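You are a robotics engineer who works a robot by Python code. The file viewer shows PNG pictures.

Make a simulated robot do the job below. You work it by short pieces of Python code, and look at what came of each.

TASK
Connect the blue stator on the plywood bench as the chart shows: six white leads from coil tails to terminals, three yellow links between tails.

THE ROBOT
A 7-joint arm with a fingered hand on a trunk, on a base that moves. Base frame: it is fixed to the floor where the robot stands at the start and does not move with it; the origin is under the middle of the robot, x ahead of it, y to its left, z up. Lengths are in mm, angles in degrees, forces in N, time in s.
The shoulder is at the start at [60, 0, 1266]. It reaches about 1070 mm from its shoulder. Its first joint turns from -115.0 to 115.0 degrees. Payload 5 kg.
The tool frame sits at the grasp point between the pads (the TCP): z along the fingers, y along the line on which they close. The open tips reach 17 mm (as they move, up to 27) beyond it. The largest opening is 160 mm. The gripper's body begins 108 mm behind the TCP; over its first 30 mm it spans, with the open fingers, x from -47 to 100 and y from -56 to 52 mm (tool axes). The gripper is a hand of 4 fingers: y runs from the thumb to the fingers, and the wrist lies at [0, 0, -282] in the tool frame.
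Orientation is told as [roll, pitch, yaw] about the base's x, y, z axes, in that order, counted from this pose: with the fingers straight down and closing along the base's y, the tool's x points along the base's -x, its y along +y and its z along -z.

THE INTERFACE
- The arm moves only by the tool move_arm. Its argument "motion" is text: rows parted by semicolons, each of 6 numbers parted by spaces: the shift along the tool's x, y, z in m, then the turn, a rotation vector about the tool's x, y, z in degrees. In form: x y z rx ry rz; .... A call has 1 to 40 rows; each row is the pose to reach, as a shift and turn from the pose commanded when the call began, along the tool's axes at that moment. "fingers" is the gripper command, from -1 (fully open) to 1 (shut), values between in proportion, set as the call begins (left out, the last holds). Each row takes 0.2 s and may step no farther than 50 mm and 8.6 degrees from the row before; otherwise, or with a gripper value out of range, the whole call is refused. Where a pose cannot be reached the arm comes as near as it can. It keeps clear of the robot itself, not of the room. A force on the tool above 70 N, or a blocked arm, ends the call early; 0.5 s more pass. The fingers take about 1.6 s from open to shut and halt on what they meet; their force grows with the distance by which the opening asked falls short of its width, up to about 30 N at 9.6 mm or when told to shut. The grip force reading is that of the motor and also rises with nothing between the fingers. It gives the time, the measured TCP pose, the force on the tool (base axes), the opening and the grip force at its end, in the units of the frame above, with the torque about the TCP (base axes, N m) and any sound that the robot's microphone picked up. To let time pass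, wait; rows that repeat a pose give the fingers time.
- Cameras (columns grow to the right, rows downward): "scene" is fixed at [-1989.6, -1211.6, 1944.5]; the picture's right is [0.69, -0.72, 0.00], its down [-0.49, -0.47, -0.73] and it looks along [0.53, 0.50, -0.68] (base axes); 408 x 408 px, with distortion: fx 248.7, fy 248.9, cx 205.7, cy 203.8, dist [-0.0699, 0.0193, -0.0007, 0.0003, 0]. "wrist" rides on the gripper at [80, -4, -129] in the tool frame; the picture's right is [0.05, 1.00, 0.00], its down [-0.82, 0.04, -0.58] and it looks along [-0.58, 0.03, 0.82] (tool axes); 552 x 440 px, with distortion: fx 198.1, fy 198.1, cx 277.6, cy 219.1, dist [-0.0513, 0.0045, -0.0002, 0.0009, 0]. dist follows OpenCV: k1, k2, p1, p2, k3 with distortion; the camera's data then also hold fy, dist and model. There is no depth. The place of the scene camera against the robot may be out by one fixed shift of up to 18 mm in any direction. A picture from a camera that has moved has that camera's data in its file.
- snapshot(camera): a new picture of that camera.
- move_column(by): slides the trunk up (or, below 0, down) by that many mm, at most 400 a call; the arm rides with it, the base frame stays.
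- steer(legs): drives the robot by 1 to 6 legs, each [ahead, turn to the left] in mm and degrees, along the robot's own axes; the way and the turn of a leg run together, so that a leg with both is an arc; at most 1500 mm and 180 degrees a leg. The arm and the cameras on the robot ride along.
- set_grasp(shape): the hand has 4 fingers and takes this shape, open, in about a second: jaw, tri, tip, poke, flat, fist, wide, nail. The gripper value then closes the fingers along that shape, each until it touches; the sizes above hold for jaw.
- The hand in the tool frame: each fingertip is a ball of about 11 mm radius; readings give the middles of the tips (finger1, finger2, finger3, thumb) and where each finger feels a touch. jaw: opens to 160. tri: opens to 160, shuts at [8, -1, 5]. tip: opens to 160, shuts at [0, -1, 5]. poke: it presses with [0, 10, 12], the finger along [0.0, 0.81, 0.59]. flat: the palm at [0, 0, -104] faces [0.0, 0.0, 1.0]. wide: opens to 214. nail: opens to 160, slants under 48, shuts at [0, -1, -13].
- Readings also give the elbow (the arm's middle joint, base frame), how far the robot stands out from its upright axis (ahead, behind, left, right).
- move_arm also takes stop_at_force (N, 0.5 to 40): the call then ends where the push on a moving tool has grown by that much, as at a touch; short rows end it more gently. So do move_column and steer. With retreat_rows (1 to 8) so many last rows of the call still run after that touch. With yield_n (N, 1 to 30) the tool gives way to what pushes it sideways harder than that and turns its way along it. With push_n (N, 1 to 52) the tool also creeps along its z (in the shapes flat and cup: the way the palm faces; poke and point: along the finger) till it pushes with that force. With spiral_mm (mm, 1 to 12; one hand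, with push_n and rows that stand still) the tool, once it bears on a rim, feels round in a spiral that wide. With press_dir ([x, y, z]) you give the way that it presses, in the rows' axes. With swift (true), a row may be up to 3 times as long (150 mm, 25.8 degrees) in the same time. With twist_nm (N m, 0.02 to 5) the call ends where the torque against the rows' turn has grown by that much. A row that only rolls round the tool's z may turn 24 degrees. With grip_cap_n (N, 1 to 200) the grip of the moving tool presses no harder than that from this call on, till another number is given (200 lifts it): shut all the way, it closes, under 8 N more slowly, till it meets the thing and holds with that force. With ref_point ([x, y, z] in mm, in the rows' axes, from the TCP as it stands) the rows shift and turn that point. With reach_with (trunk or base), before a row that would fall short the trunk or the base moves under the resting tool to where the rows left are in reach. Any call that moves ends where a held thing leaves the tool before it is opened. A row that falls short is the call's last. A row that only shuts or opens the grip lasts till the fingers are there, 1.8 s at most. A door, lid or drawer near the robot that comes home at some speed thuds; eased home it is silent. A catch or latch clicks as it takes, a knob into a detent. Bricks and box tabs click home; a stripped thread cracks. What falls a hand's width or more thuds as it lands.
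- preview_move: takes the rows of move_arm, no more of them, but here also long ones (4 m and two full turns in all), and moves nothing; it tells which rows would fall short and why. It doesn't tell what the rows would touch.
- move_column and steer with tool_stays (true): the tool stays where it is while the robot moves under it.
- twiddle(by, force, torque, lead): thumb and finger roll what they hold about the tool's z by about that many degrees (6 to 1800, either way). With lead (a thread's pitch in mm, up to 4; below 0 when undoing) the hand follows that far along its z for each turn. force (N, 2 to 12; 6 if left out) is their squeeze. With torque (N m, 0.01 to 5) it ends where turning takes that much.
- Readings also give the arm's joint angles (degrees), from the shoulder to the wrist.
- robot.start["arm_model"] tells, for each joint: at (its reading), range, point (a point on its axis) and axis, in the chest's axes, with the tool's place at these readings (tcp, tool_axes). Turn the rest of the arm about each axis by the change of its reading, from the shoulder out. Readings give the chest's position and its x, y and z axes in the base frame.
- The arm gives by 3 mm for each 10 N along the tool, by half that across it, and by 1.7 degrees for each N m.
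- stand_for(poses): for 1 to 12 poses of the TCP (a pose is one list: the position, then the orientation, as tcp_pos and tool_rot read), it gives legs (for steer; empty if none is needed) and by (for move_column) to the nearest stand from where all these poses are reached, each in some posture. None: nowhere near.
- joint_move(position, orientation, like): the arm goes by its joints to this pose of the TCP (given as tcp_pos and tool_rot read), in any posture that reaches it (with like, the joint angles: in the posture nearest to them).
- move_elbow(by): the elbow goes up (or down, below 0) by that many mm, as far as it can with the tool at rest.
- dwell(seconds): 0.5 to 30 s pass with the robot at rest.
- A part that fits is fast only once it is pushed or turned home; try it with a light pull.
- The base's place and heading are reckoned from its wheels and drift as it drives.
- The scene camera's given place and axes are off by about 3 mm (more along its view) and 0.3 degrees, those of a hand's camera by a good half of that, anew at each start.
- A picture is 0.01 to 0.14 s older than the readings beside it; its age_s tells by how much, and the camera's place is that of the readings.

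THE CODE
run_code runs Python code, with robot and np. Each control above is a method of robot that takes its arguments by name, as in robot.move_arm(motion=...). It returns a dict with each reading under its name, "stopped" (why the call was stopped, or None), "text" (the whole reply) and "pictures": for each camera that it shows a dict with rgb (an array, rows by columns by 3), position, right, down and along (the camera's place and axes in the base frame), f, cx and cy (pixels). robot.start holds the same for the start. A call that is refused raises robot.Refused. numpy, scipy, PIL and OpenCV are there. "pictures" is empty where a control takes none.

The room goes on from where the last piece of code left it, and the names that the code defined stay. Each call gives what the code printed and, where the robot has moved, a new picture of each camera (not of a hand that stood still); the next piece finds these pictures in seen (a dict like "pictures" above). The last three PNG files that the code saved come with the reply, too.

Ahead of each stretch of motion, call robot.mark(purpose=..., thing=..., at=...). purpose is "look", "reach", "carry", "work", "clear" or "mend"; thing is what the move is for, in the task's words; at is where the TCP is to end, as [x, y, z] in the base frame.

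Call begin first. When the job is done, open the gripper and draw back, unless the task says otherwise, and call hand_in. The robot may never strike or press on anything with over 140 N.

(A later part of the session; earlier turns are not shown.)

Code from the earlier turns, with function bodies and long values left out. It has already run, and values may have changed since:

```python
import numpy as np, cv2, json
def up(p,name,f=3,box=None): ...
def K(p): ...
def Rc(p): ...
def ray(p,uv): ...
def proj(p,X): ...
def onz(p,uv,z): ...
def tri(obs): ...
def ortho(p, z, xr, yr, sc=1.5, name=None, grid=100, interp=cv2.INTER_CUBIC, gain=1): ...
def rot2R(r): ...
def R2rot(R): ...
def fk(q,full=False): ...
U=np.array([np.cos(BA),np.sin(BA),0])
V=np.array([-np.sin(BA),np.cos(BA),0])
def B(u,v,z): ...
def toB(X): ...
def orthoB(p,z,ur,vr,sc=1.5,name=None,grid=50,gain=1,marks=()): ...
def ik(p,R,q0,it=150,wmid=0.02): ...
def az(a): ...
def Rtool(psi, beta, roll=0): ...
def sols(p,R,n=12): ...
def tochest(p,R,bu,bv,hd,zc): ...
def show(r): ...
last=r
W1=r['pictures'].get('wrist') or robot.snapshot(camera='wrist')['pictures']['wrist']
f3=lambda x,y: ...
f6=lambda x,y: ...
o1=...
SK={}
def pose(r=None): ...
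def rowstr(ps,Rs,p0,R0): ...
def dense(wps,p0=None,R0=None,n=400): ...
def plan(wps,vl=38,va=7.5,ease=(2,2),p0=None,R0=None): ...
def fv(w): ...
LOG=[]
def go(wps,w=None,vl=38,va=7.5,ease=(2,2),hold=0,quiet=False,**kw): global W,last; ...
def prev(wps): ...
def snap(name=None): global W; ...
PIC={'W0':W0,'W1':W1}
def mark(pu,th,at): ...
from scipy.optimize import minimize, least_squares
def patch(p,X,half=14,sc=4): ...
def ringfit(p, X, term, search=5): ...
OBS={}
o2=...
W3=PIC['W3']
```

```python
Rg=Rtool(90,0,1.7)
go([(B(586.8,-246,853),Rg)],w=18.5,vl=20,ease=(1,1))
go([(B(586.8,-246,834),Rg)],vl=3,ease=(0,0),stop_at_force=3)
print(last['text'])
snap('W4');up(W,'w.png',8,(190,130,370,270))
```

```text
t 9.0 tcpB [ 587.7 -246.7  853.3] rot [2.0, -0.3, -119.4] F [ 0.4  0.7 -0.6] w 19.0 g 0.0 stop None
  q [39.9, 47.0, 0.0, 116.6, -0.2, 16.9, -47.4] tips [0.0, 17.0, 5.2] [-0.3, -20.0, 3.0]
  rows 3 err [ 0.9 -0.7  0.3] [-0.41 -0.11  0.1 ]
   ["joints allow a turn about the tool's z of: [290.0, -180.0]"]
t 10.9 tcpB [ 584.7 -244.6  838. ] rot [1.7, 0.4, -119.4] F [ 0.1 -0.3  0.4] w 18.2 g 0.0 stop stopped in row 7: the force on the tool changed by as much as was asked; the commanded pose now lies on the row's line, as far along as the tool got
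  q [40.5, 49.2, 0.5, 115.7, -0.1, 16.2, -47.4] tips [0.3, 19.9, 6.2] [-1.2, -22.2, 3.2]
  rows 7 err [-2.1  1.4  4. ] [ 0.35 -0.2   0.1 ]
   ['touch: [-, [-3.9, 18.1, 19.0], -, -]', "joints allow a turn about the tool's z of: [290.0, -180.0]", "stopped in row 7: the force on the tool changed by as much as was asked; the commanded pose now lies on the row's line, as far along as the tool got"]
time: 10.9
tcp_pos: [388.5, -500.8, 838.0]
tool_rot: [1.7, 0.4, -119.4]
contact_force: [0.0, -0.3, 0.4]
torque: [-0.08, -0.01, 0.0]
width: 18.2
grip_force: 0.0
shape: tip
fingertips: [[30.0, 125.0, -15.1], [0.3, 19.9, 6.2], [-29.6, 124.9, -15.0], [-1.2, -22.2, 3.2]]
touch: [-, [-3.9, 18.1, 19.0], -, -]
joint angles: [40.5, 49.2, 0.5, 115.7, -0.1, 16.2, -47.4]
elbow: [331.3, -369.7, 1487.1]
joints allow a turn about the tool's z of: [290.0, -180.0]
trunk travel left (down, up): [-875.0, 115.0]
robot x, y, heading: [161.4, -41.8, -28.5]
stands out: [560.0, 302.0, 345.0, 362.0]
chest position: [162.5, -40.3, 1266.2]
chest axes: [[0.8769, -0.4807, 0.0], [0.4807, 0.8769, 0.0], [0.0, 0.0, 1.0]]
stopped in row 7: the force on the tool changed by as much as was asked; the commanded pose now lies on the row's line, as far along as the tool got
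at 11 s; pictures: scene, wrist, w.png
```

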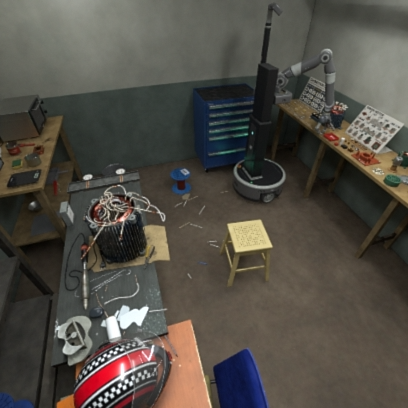

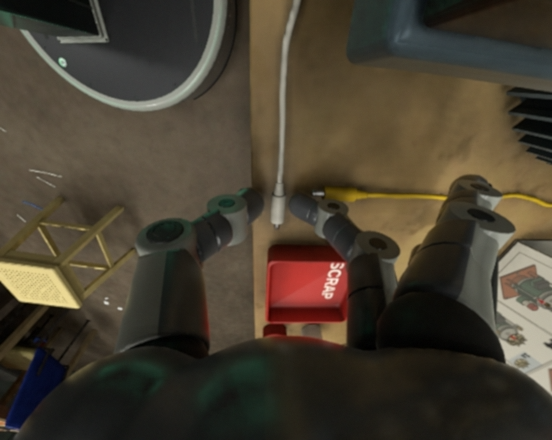

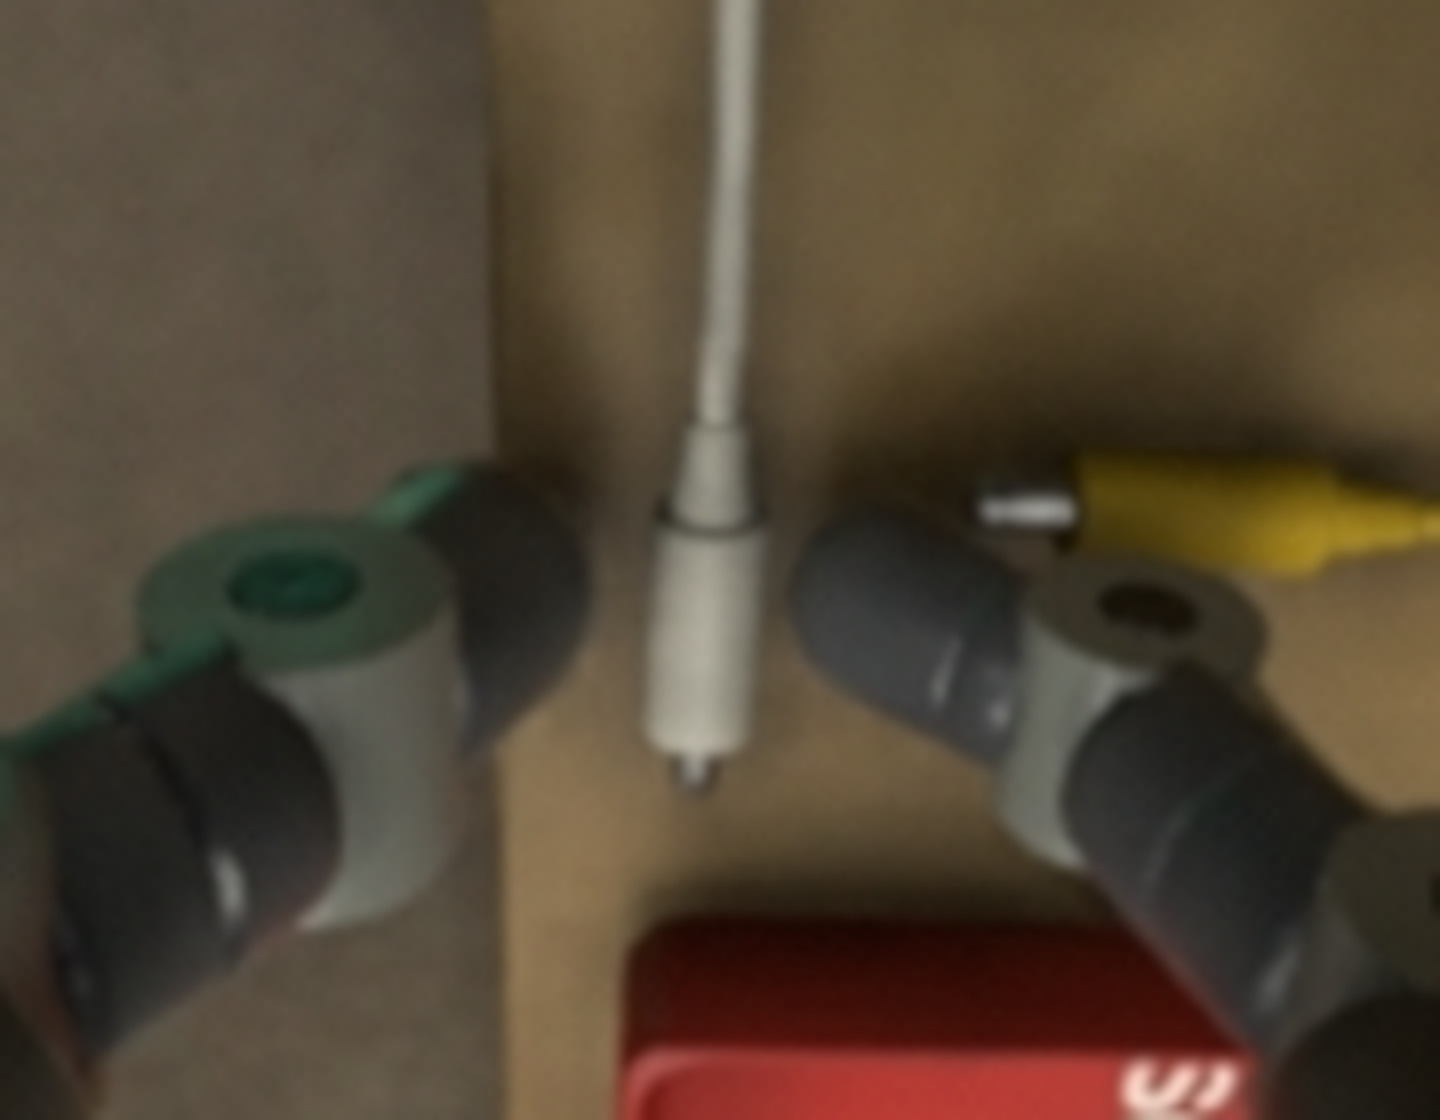

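```python
def still(n=1,**kw):
    global last
    r=robot.move_arm(motion='; '.join(['0 0 0 0 0 0']*n),**kw);last=r;show(r)
    print('  ',[l for l in r['text'].split('\n') if l.startswith(('touch','stopped','sound','heard')) or ':' not in l])
    LOG.append({k:v for k,v in r.items() if k!='pictures'});return r
r=still(3,fingers=1,push_n=3,grip_cap_n=15)
print(r['text'])
snap('W5');up(W,'w.png',8,(190,130,370,270))
```

```text
t 13.0 tcpB [ 583.8 -245.   839.2] rot [1.6, 0.4, -119.5] F [-1.2 -0.3  6.7] w 3.7 g 4.9 stop None
  q [40.3, 49.0, 0.3, 115.7, -0.2, 16.5, -47.4] tips [0.4, 6.3, 3.7] [0.9, -12.8, 1.5]
   ['touch: [-, [0.3, 1.7, 12.4], -, [-0.6, -8.4, 10.3]]']
time: 13.0
tcp_pos: [387.5, -500.7, 839.2]
tool_rot: [1.6, 0.4, -119.5]
contact_force: [-1.2, 0.3, 6.7]
mean force: [-3.06, 1.34, 4.69]
torque: [0.04, 0.04, 0.02]
width: 3.7
grip_force: 4.9
shape: tip
fingertips: [[30.7, 103.7, 1.1], [0.4, 6.3, 3.7], [-30.3, 98.2, 2.7], [0.9, -12.8, 1.5]]
touch: [-, [0.3, 1.7, 12.4], -, [-0.6, -8.4, 10.3]]
joint angles: [40.3, 49.0, 0.3, 115.7, -0.2, 16.5, -47.4]
elbow: [327.3, -366.7, 1491.0]
joints allow a turn about the tool's z of: [290.0, -180.0]
trunk travel left (down, up): [-875.0, 115.0]
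robot x, y, heading: [161.4, -41.8, -28.5]
stands out: [537.0, 302.0, 345.0, 362.0]
chest position: [162.3, -40.1, 1266.3]
chest axes: [[0.877, -0.4806, 0.0003], [0.4806, 0.877, -0.0001], [-0.0002, 0.0002, 1.0]]
at 13 s; pictures: scene, wrist, w.png
```

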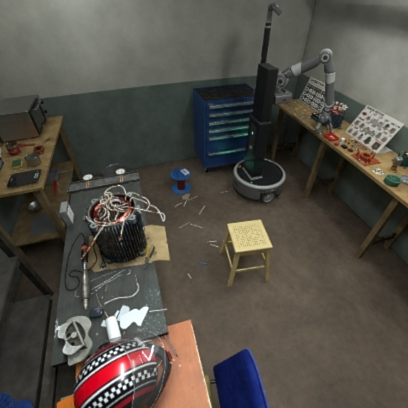

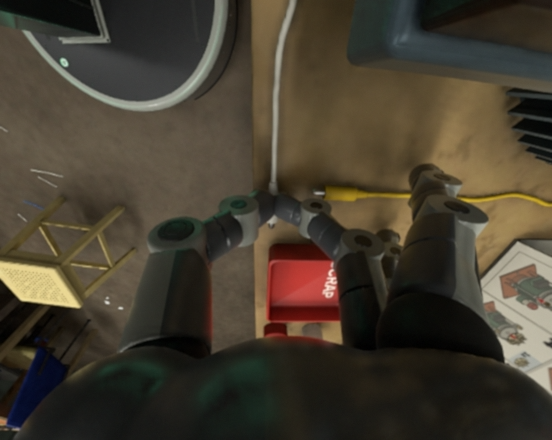

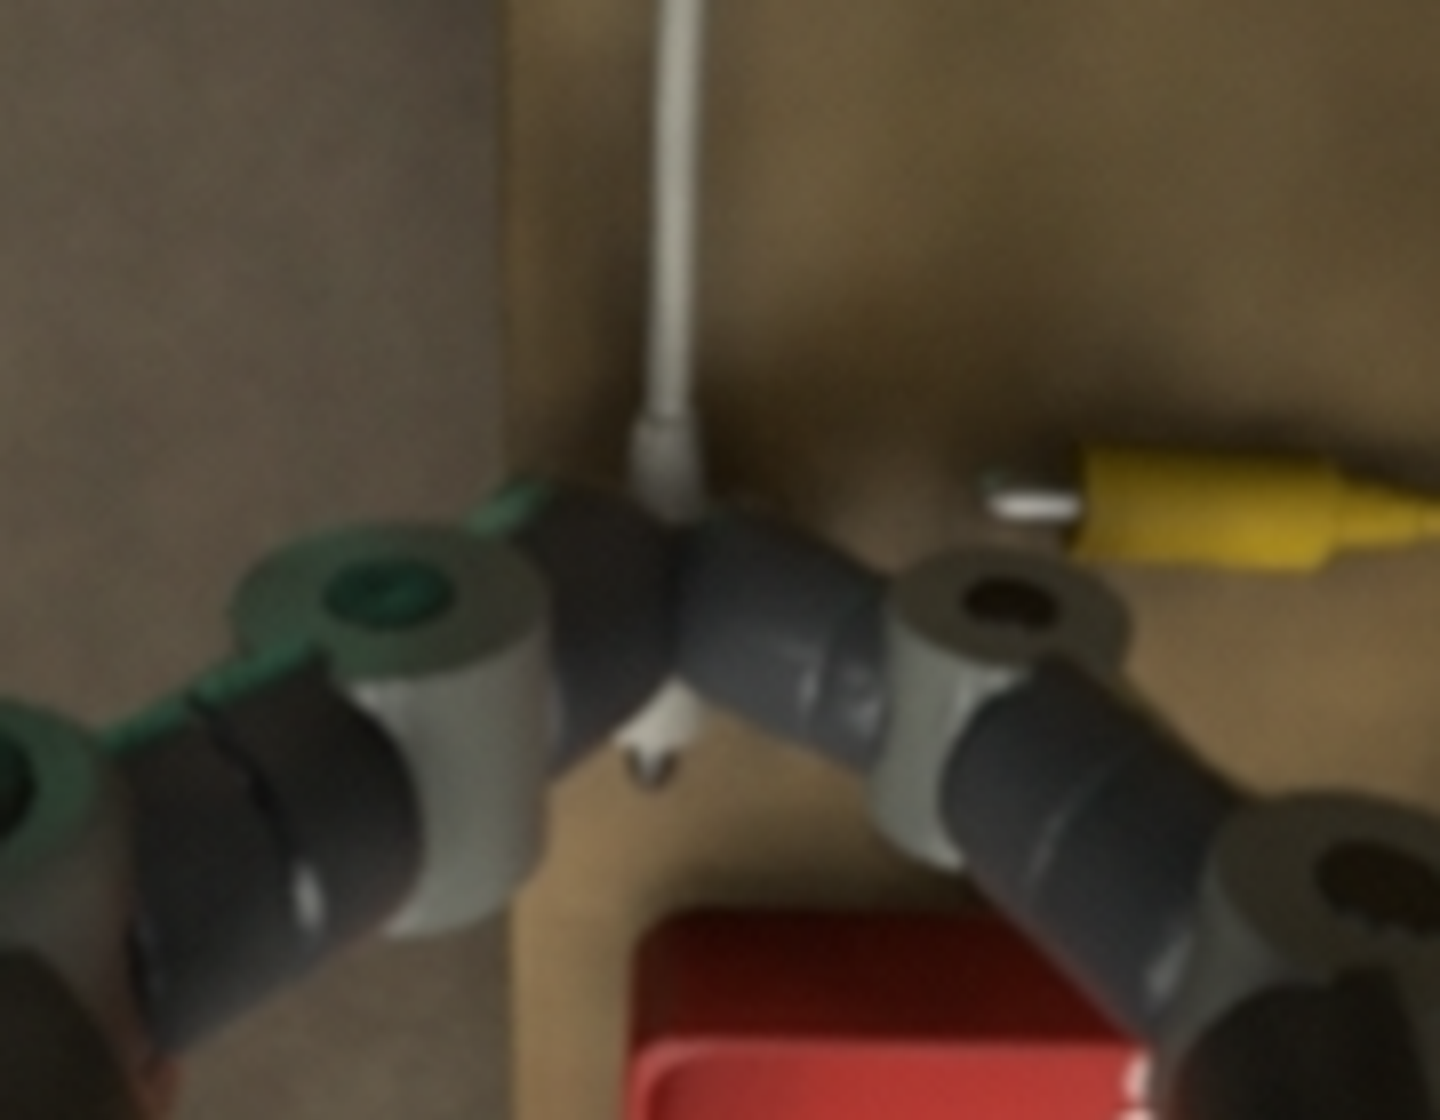

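```python
mark('mend','white lead',B(585,-246,866))
go([(B(585,-246,866),Rg)],w=20,vl=14,ease=(1,1))
r=robot.set_grasp(shape='nail');last=r;show(r);print(r['fingertips'])
r=still(1,fingers=fv(21));print(r['fingertips'])
snap('W6');up(W,'w.png',3);up(W,'w2.png',8,(190,130,370,290))
```

```text
t 14.1 tcpB [ 587.  -246.4  864.9] rot [1.6, -0.2, -119.5] F [0.5 0.8 0.4] w 19.2 g 0.0 stop None
  q [39.4, 45.5, -0.4, 116.8, -1.0, 19.1, -47.4] tips [0.5, 19.0, 5.9] [0.5, -21.1, 4.1]
  rows 3 err [ 2.  -0.4 -1.1] [-0.12  0.19 -0.  ]
   ["joints allow a turn about the tool's z of: [290.0, -170.0]"]
t 15.0 tcpB [ 586.9 -246.4  864.8] rot [1.6, -0.2, -119.5] F [ 0.2 -0.1  0.3] w 159.5 g 0.0 stop None
  q [39.3, 45.6, -0.4, 116.7, -1.0, 19.1, -47.3] tips [0.4, 88.9, 7.1] [-0.5, -88.6, 5.9]
[[30.2, 119.1, -10.3], [0.4, 88.9, 7.1], [-29.9, 124.0, -14.7], [-0.5, -88.6, 5.9]]
t 18.3 tcpB [ 587.  -246.5  864.7] rot [1.6, -0.2, -119.5] F [ 0.2 -0.2 -0.5] w 20.9 g 0.1 stop None
  q [39.3, 45.6, -0.4, 116.7, -1.0, 19.1, -47.3] tips [-0.2, 20.8, -12.2] [0.5, -22.5, -13.8]
   []
[[30.2, 116.9, -7.4], [-0.2, 20.8, -12.2], [-29.8, 125.9, -15.0], [0.5, -22.5, -13.8]]
at 18 s; pictures: scene, wrist, w.png, w2.png
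```

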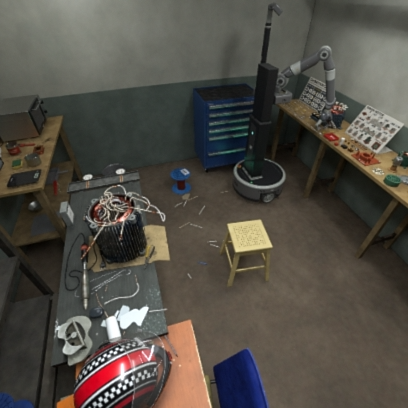

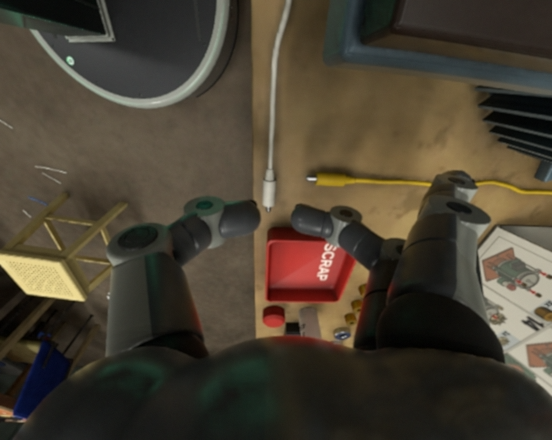

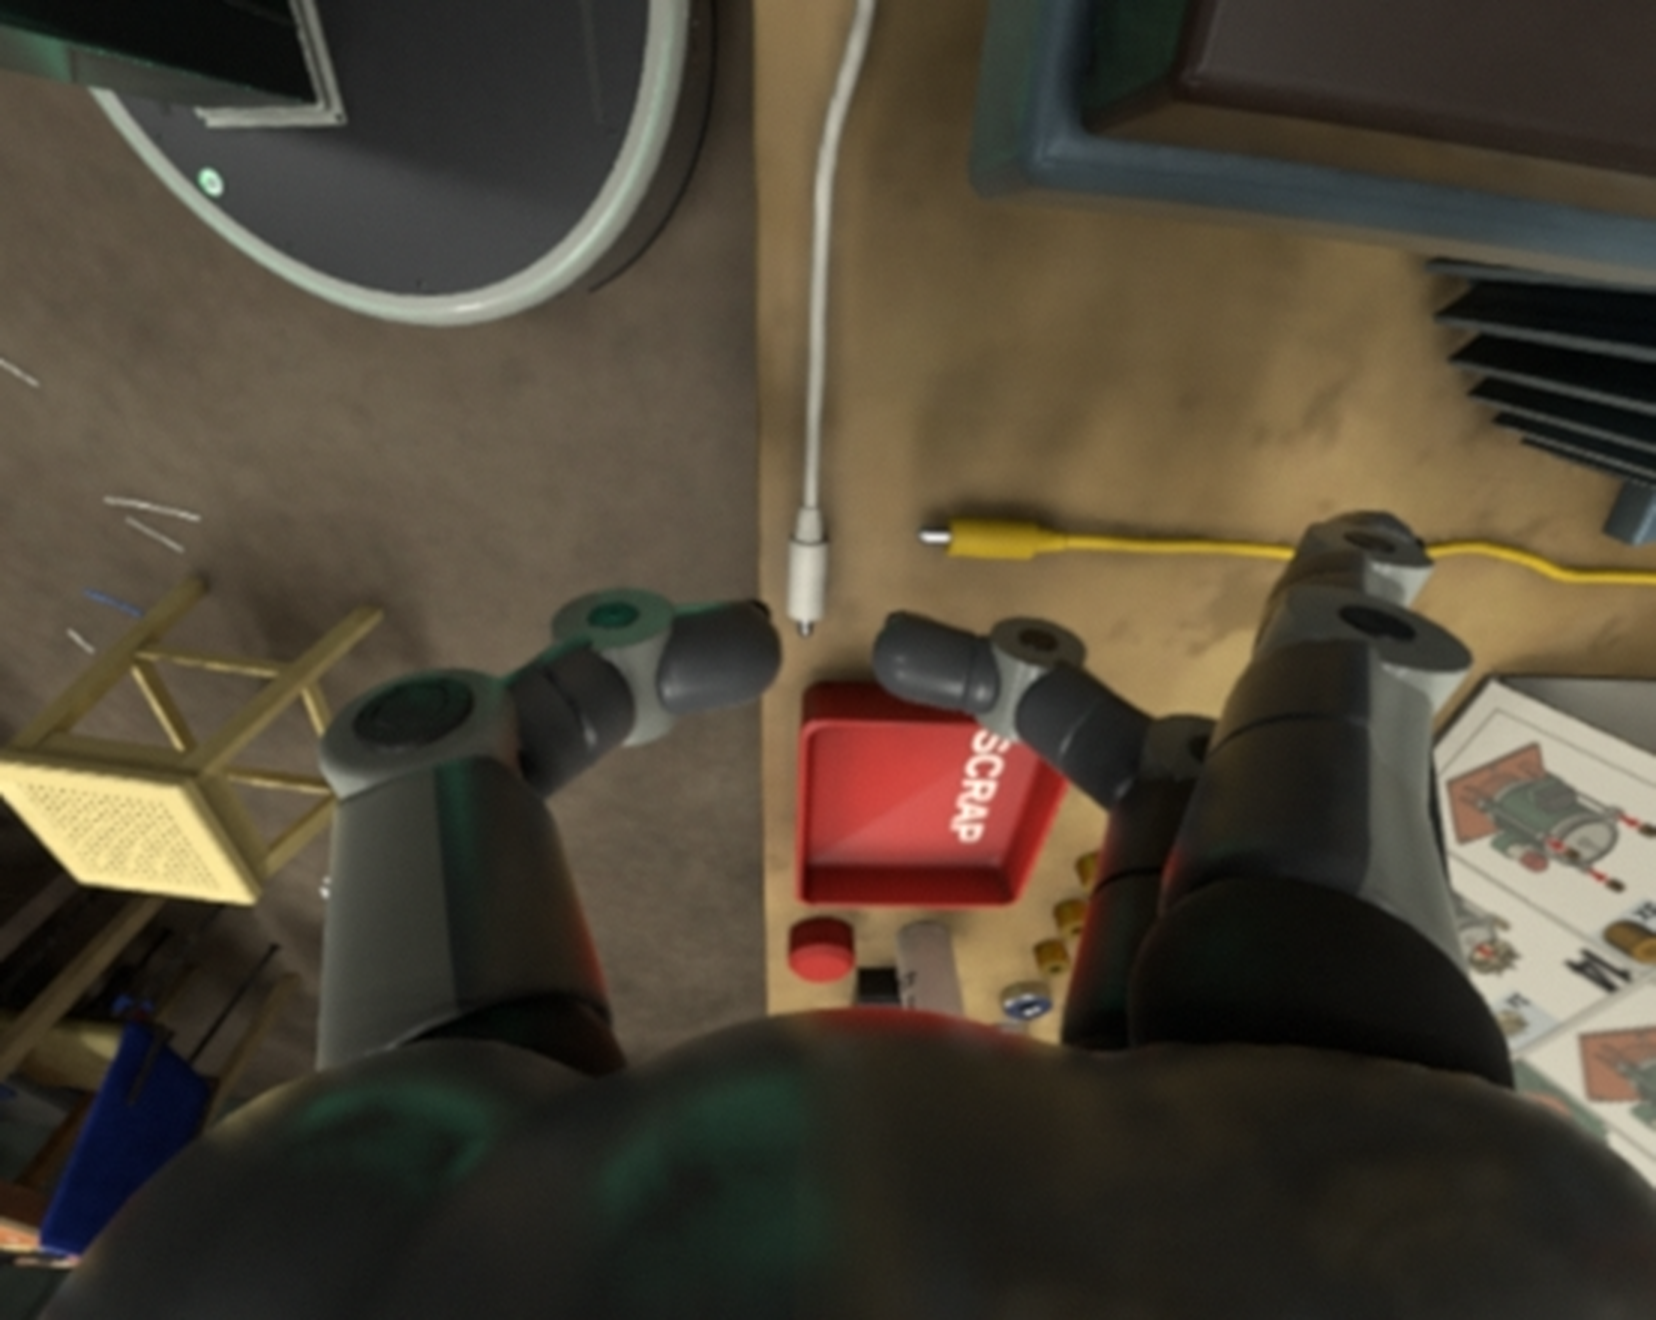

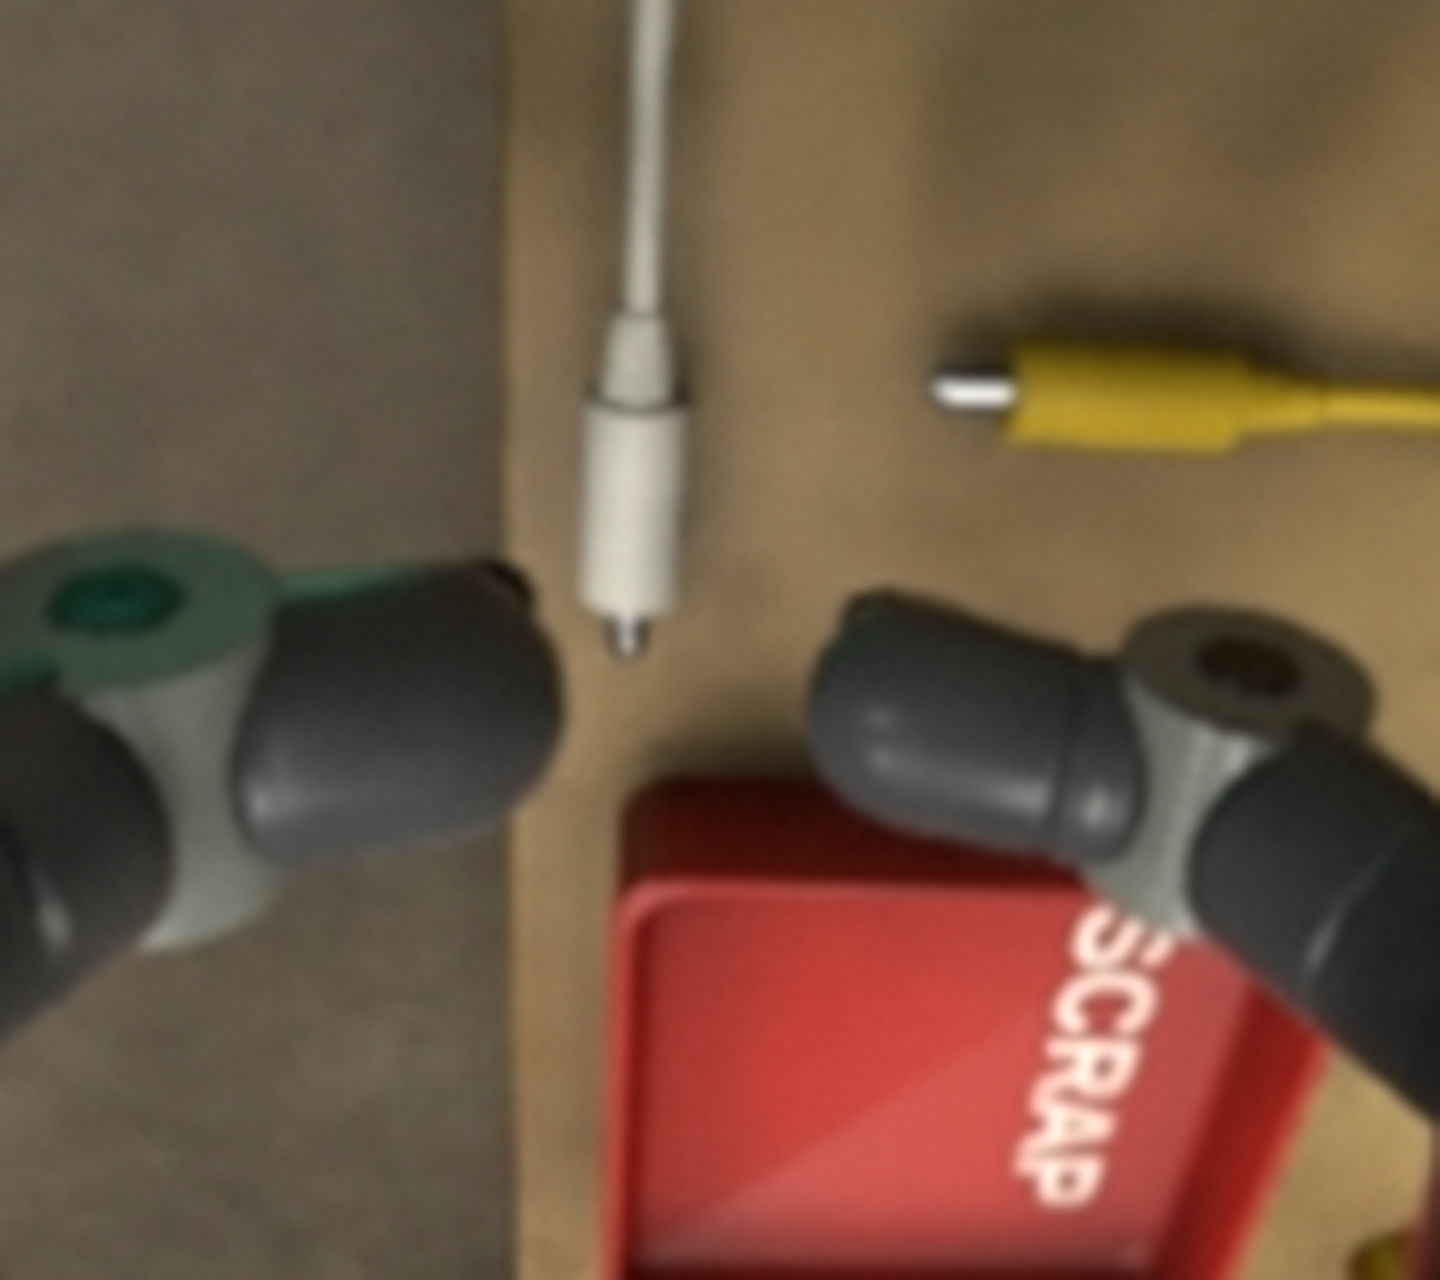

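```python
W6=PIC['W6']
print(tri([(W6,f3(1035,165)),(W3,f3(1020,65))]),toB(tri([(W6,f3(1035,165)),(W3,f3(1020,65))])[0]))
print('boardcorner',toB(onz(W6,f3(1195,70),943)),toB(onz(PIC['W2'],f3(745,418),943)))
print('housing',toB(tri([(W6,f3(1035,165)),(PIC['W2'],f3(737,405))])[0]))
ZB=820.5
orthoB(W6,ZB+5.7,(550,660),(-300,-190),9,'o1.png',grid=10)
def tool_of(p,X): t,R=p['tcp'];return (np.asarray(X)-t)@R
for n in ('W2','W3','W4','W5','W6'):
    p=PIC[n];t,R=p['tcp'];print(n,tool_of(p,p['position']).round(2),(Rc(p)@R).round(4).ravel())
```

```text
(array([ 443.36596303, -431.55856395,  923.1549875 ]), [array([ 1.6, -0.2]), array([-1.2,  0.2])]) [ 598.39569576 -157.28560832  923.1549875 ]
boardcorner [ 601.10300868 -153.98616692  943.        ] [ 604.5768832  -149.96253993  943.        ]
housing [ 600.70317912 -156.37755438  913.88699513]
W2 [  80.91   -4.27 -127.06] [ 0.0512  0.9987  0.0011 -0.8148  0.0424 -0.5783 -0.5775  0.0287  0.8159]
W3 [  79.64   -4.91 -126.51] [ 5.390e-02  9.985e-01  1.000e-04 -8.147e-01  4.400e-02 -5.782e-01
 -5.774e-01  3.110e-02  8.159e-01]
W4 [  79.48   -3.21 -127.3 ] [ 5.190e-02  9.987e-01 -8.000e-04 -8.142e-01  4.180e-02 -5.791e-01
 -5.783e-01  3.070e-02  8.152e-01]
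W5 [  80.6    -3.58 -128.69] [ 0.0512  0.9987 -0.001  -0.8146  0.0412 -0.5786 -0.5778  0.0304  0.8156]
W6 [  81.29   -5.13 -126.78] [ 0.0525  0.9986  0.002  -0.8155  0.044  -0.577  -0.5763  0.0287  0.8167]
at 18 s; pictures: o1.png
```

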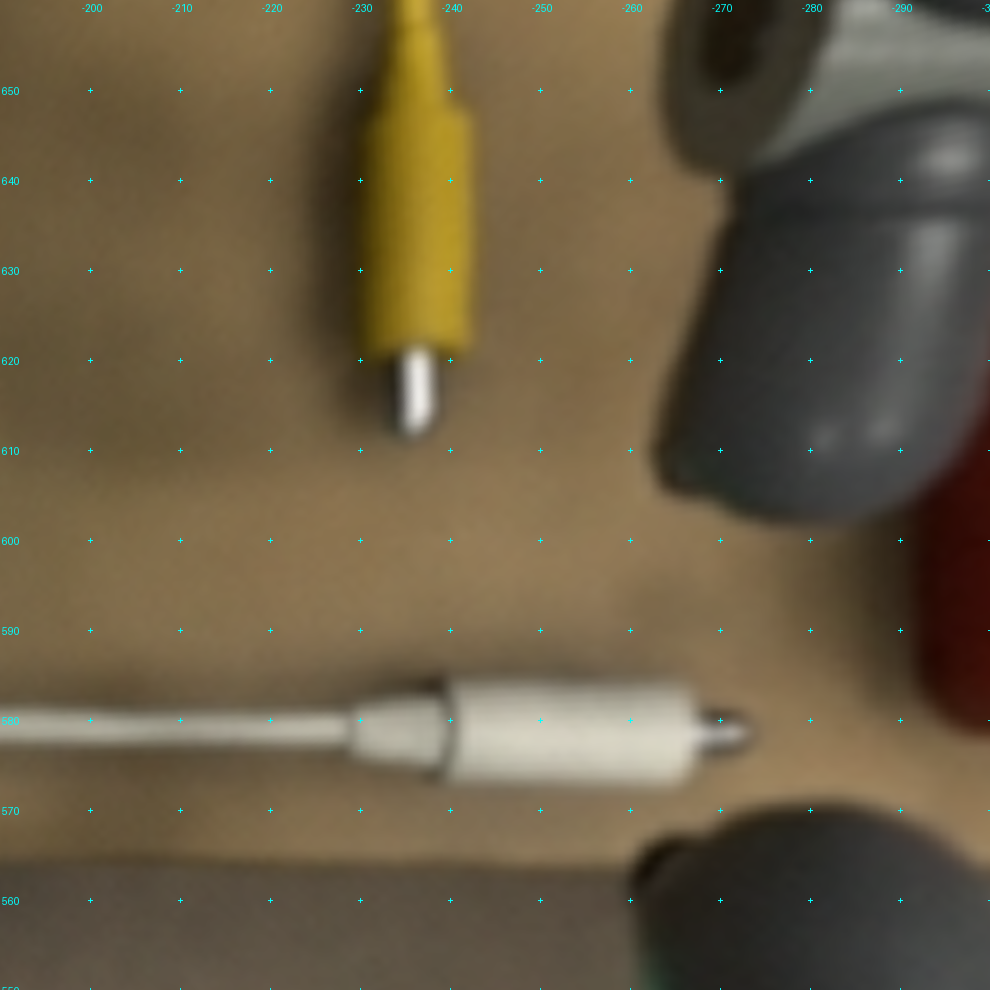

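```python
CAMT=np.array([80.3,-4.2,-127.4])
CAMR=np.mean([Rc(PIC[n])@PIC[n]['tcp'][1] for n in ('W2','W3','W4','W5','W6')],0);u_,_,vt_=np.linalg.svd(CAMR);CAMR=u_@vt_
def cpose(p):
    R=Rc(p).T@CAMR; return p['position']-R@CAMT,R
_pose_read=pose
CUR={'t':None}
def pose(r=None):
    r=r or last
    if 'wrist' in r.get('pictures',{}): return cpose(r['pictures']['wrist'])
    if CUR['t'] is last: return CUR['p']
    return _pose_read(r)
def snap(name=None):
    global W
    r=robot.snapshot(camera='wrist');W=r['pictures']['wrist'];W['tcp']=cpose(W);W['rd']={k:v for k,v in last.items() if k not in('pictures',)}
    CUR['t']=last;CUR['p']=W['tcp']
    if name: PIC[name]=W
    print('  snap',name,'tcp',toB(W['tcp'][0]).round(1))
    return W
snap()
mark('reach','white lead',B(580,-248,819))
Rg=Rtool(90,0,3)
go([(B(580,-248,830),Rg)],w=18,vl=18,ease=(1,1))
snap('W7');up(W,'w2.png',8,(190,130,370,290))
```

```text
snap None tcp [ 585.9 -245.3  863.9]
t 19.4 tcpB [ 581.5 -248.7  831. ] rot [3.2, -0.2, -119.5] F [-0.4  0.  -0.9] w 16.6 g 0.0 stop None
  q [42.8, 49.9, 1.8, 116.6, 0.4, 12.6, -47.6] tips [-0.6, 18.6, -11.9] [-0.1, -21.9, -13.9]
  rows 3 err [ 1.5 -0.7  1. ] [-0.27 -0.08  0.  ]
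   ["joints allow a turn about the tool's z of: [290.0, -180.0]"]
  snap W7 tcp [ 579.9 -248.4  830.6]
at 19 s; pictures: scene, wrist, w2.png
```

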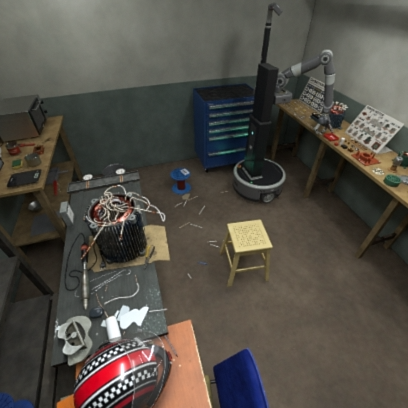

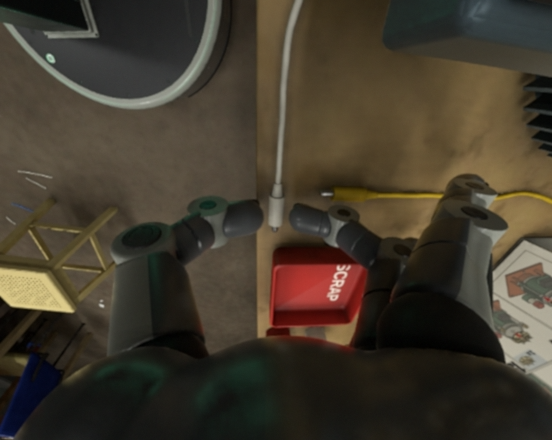

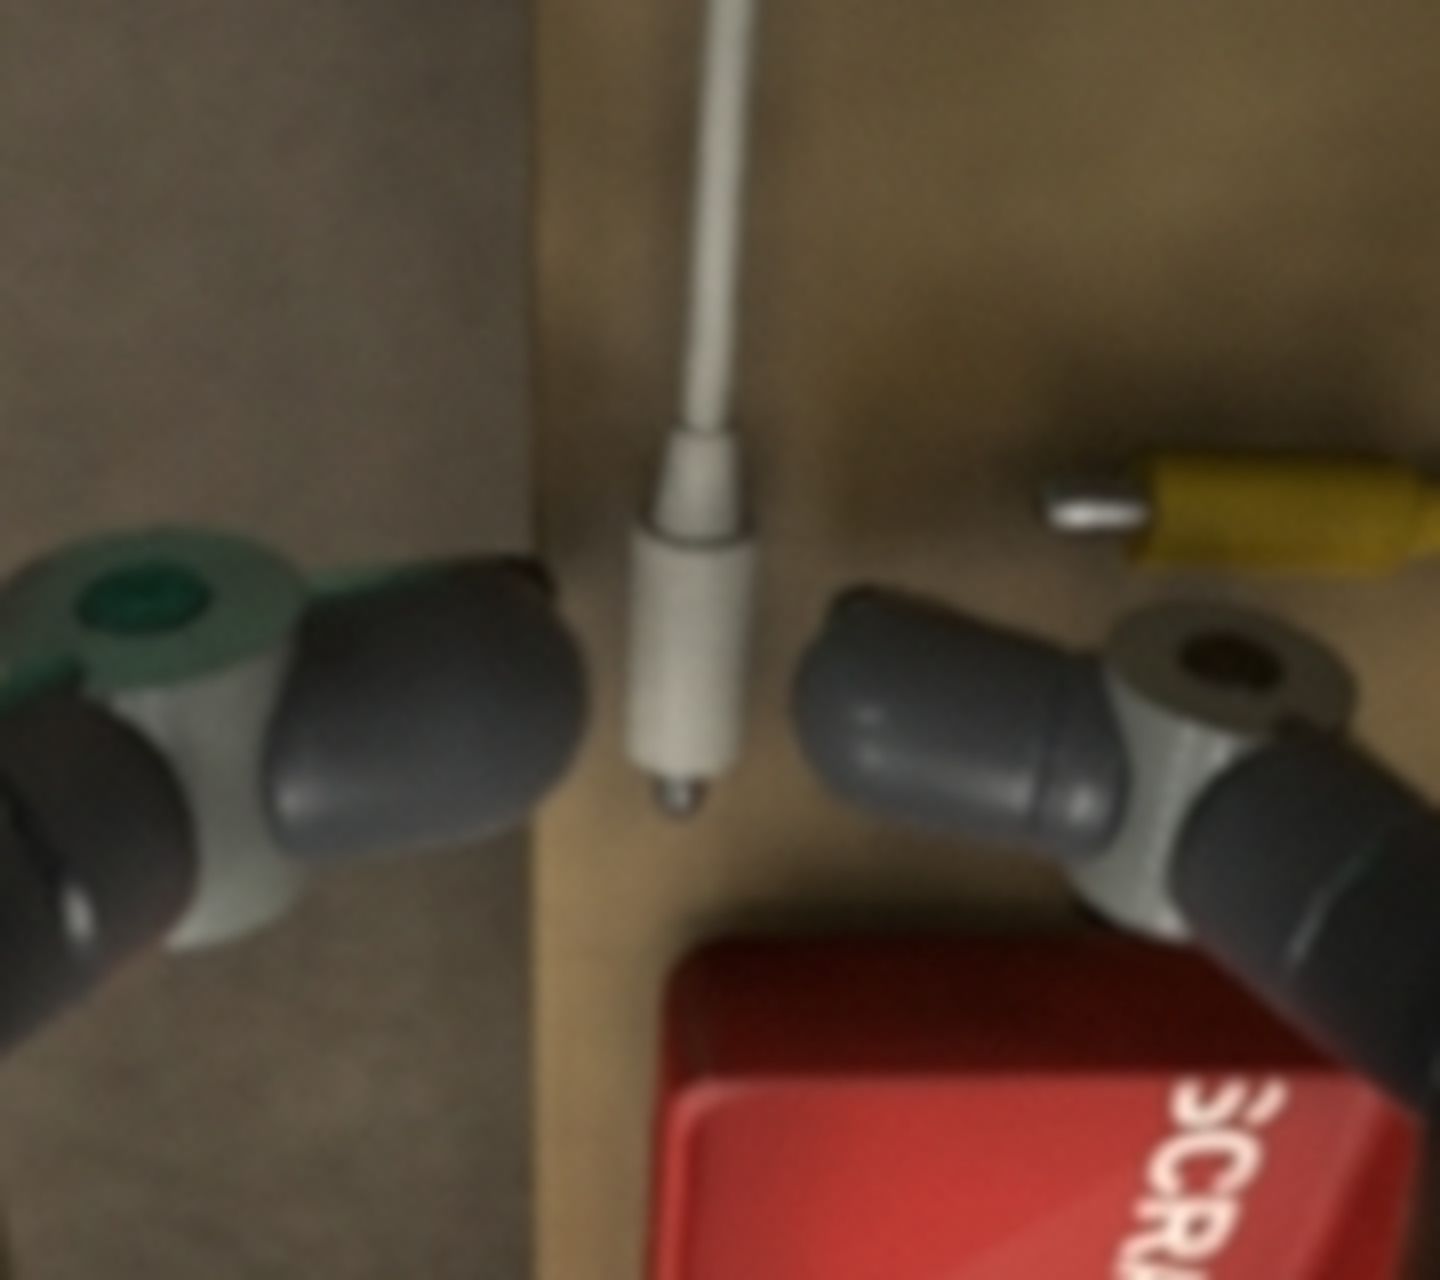

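```python
go([(B(580.3,-248,814),Rg)],vl=3,ease=(0,0),stop_at_force=3)
snap('W8')
r=still(3,fingers=1,push_n=3,grip_cap_n=5);print(r['fingertips'])
snap('W9');up(W,'w2.png',8,(190,130,370,290))
```

```text
t 21.1 tcpB [ 581.1 -248.6  819.8] rot [3.2, -0.2, -119.5] F [-0.   0.7  1.2] w 17.6 g 0.1 stop stopped in row 6: the force on the tool changed by as much as was asked; the commanded pose now lies on the row's line, as far along as the tool got
  q [42.9, 51.6, 1.8, 115.9, 0.6, 11.5, -47.3] tips [-0.6, 18.6, -11.9] [-0.1, -21.9, -13.9]
  rows 6 err [ 0.8 -0.6  5.8] [-0.27 -0.08  0.  ]
   ['touch: [-, -, -, [4.5, -14.2, -2.7]]', "joints allow a turn about the tool's z of: [290.0, -180.0]", "stopped in row 6: the force on the tool changed by as much as was asked; the commanded pose now lies on the row's line, as far along as the tool got"]
  snap W8 tcp [ 581.1 -249.3  819.9]
t 22.9 tcpB [ 581.8 -249.9  819.4] rot [3.4, -0.1, -119.3] F [-0.1  0.6  5.2] w 5.2 g 4.7 stop None
  q [43.1, 51.6, 2.0, 115.7, 0.5, 11.6, -47.5] tips [0.0, 11.9, -12.0] [-0.1, -18.0, -14.6]
   ['touch: [[30.8, 108.5, 6.2], [0.0, 3.7, -8.9], [-30.2, 110.4, 6.0], [-0.1, -8.7, -7.6]]']
[[29.8, 109.0, -2.6], [0.0, 11.9, -12.0], [-29.6, 110.0, -3.1], [-0.1, -18.0, -14.6]]
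  snap W9 tcp [ 581.3 -248.2  819.7]
at 23 s; pictures: scene, wrist, w2.png
```

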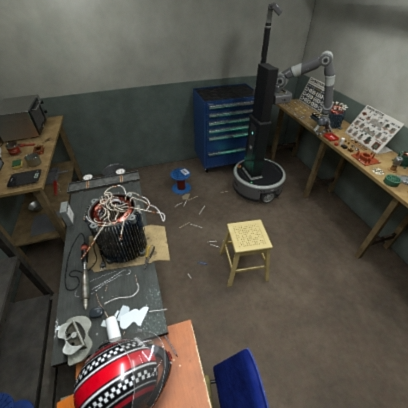

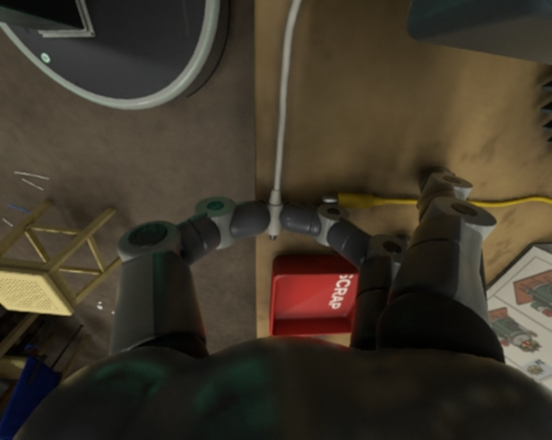

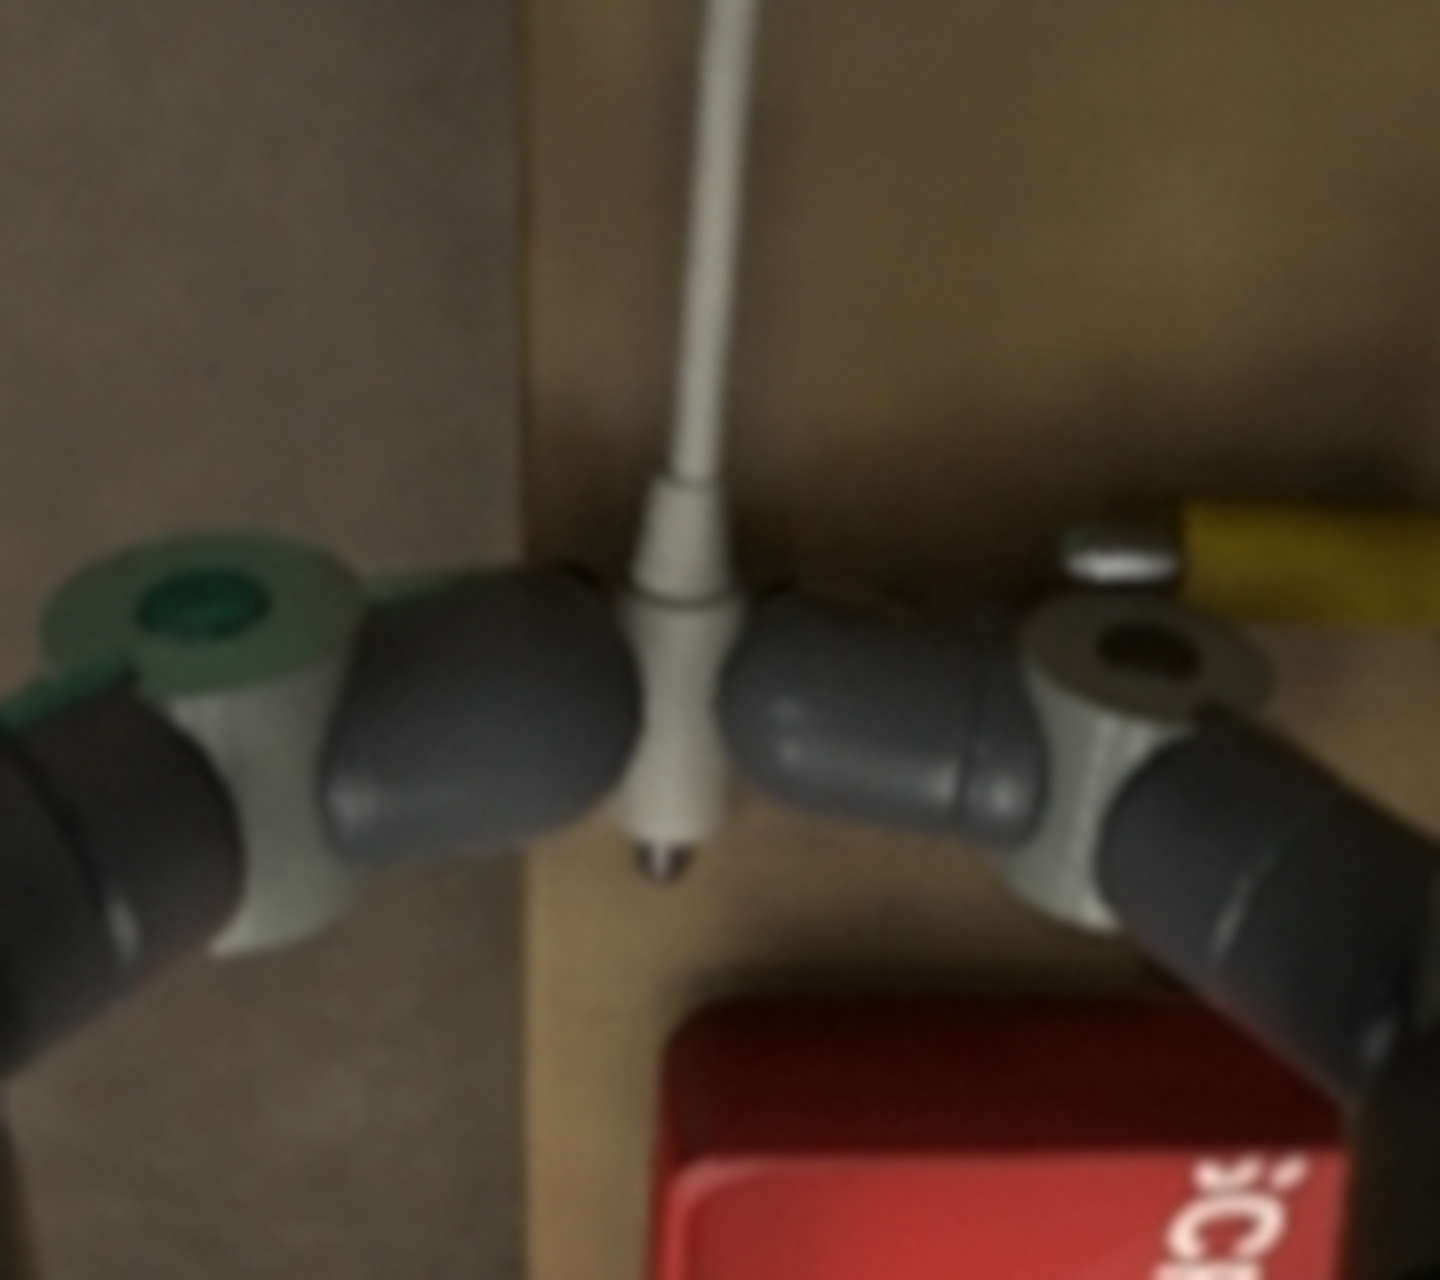

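```python
mark('carry','white lead',B(640,-131,965))
go([(B(581,-248,852),Rg)],vl=8,ease=(0,0));print(last['fingertips'])
snap('W10');up(W,'w2.png',8,(190,130,370,290))
```

```text
t 24.4 tcpB [ 579.6 -250.   849.1] rot [2.6, 0.0, -119.4] F [-0.4  0.7 -0.3] w 5.2 g 4.7 stop None
  q [42.3, 47.3, 1.3, 117.1, -0.6, 15.8, -48.0] tips [0.0, 11.9, -12.0] [-0.1, -18.0, -14.6]
  rows 5 err [-1.4 -2.  -2.9] [0.2  0.35 0.1 ]
   ['touch: [-, [-0.5, 3.4, -9.1], -, [-0.2, -7.2, -9.4]]', "joints allow a turn about the tool's z of: [290.0, -180.0]"]
[[29.9, 100.1, 2.4], [0.0, 11.9, -12.0], [-29.6, 101.2, 0.8], [-0.1, -18.0, -14.6]]
  snap W10 tcp [ 580.2 -248.9  849.5]
at 24 s; pictures: scene, wrist, w2.png
```

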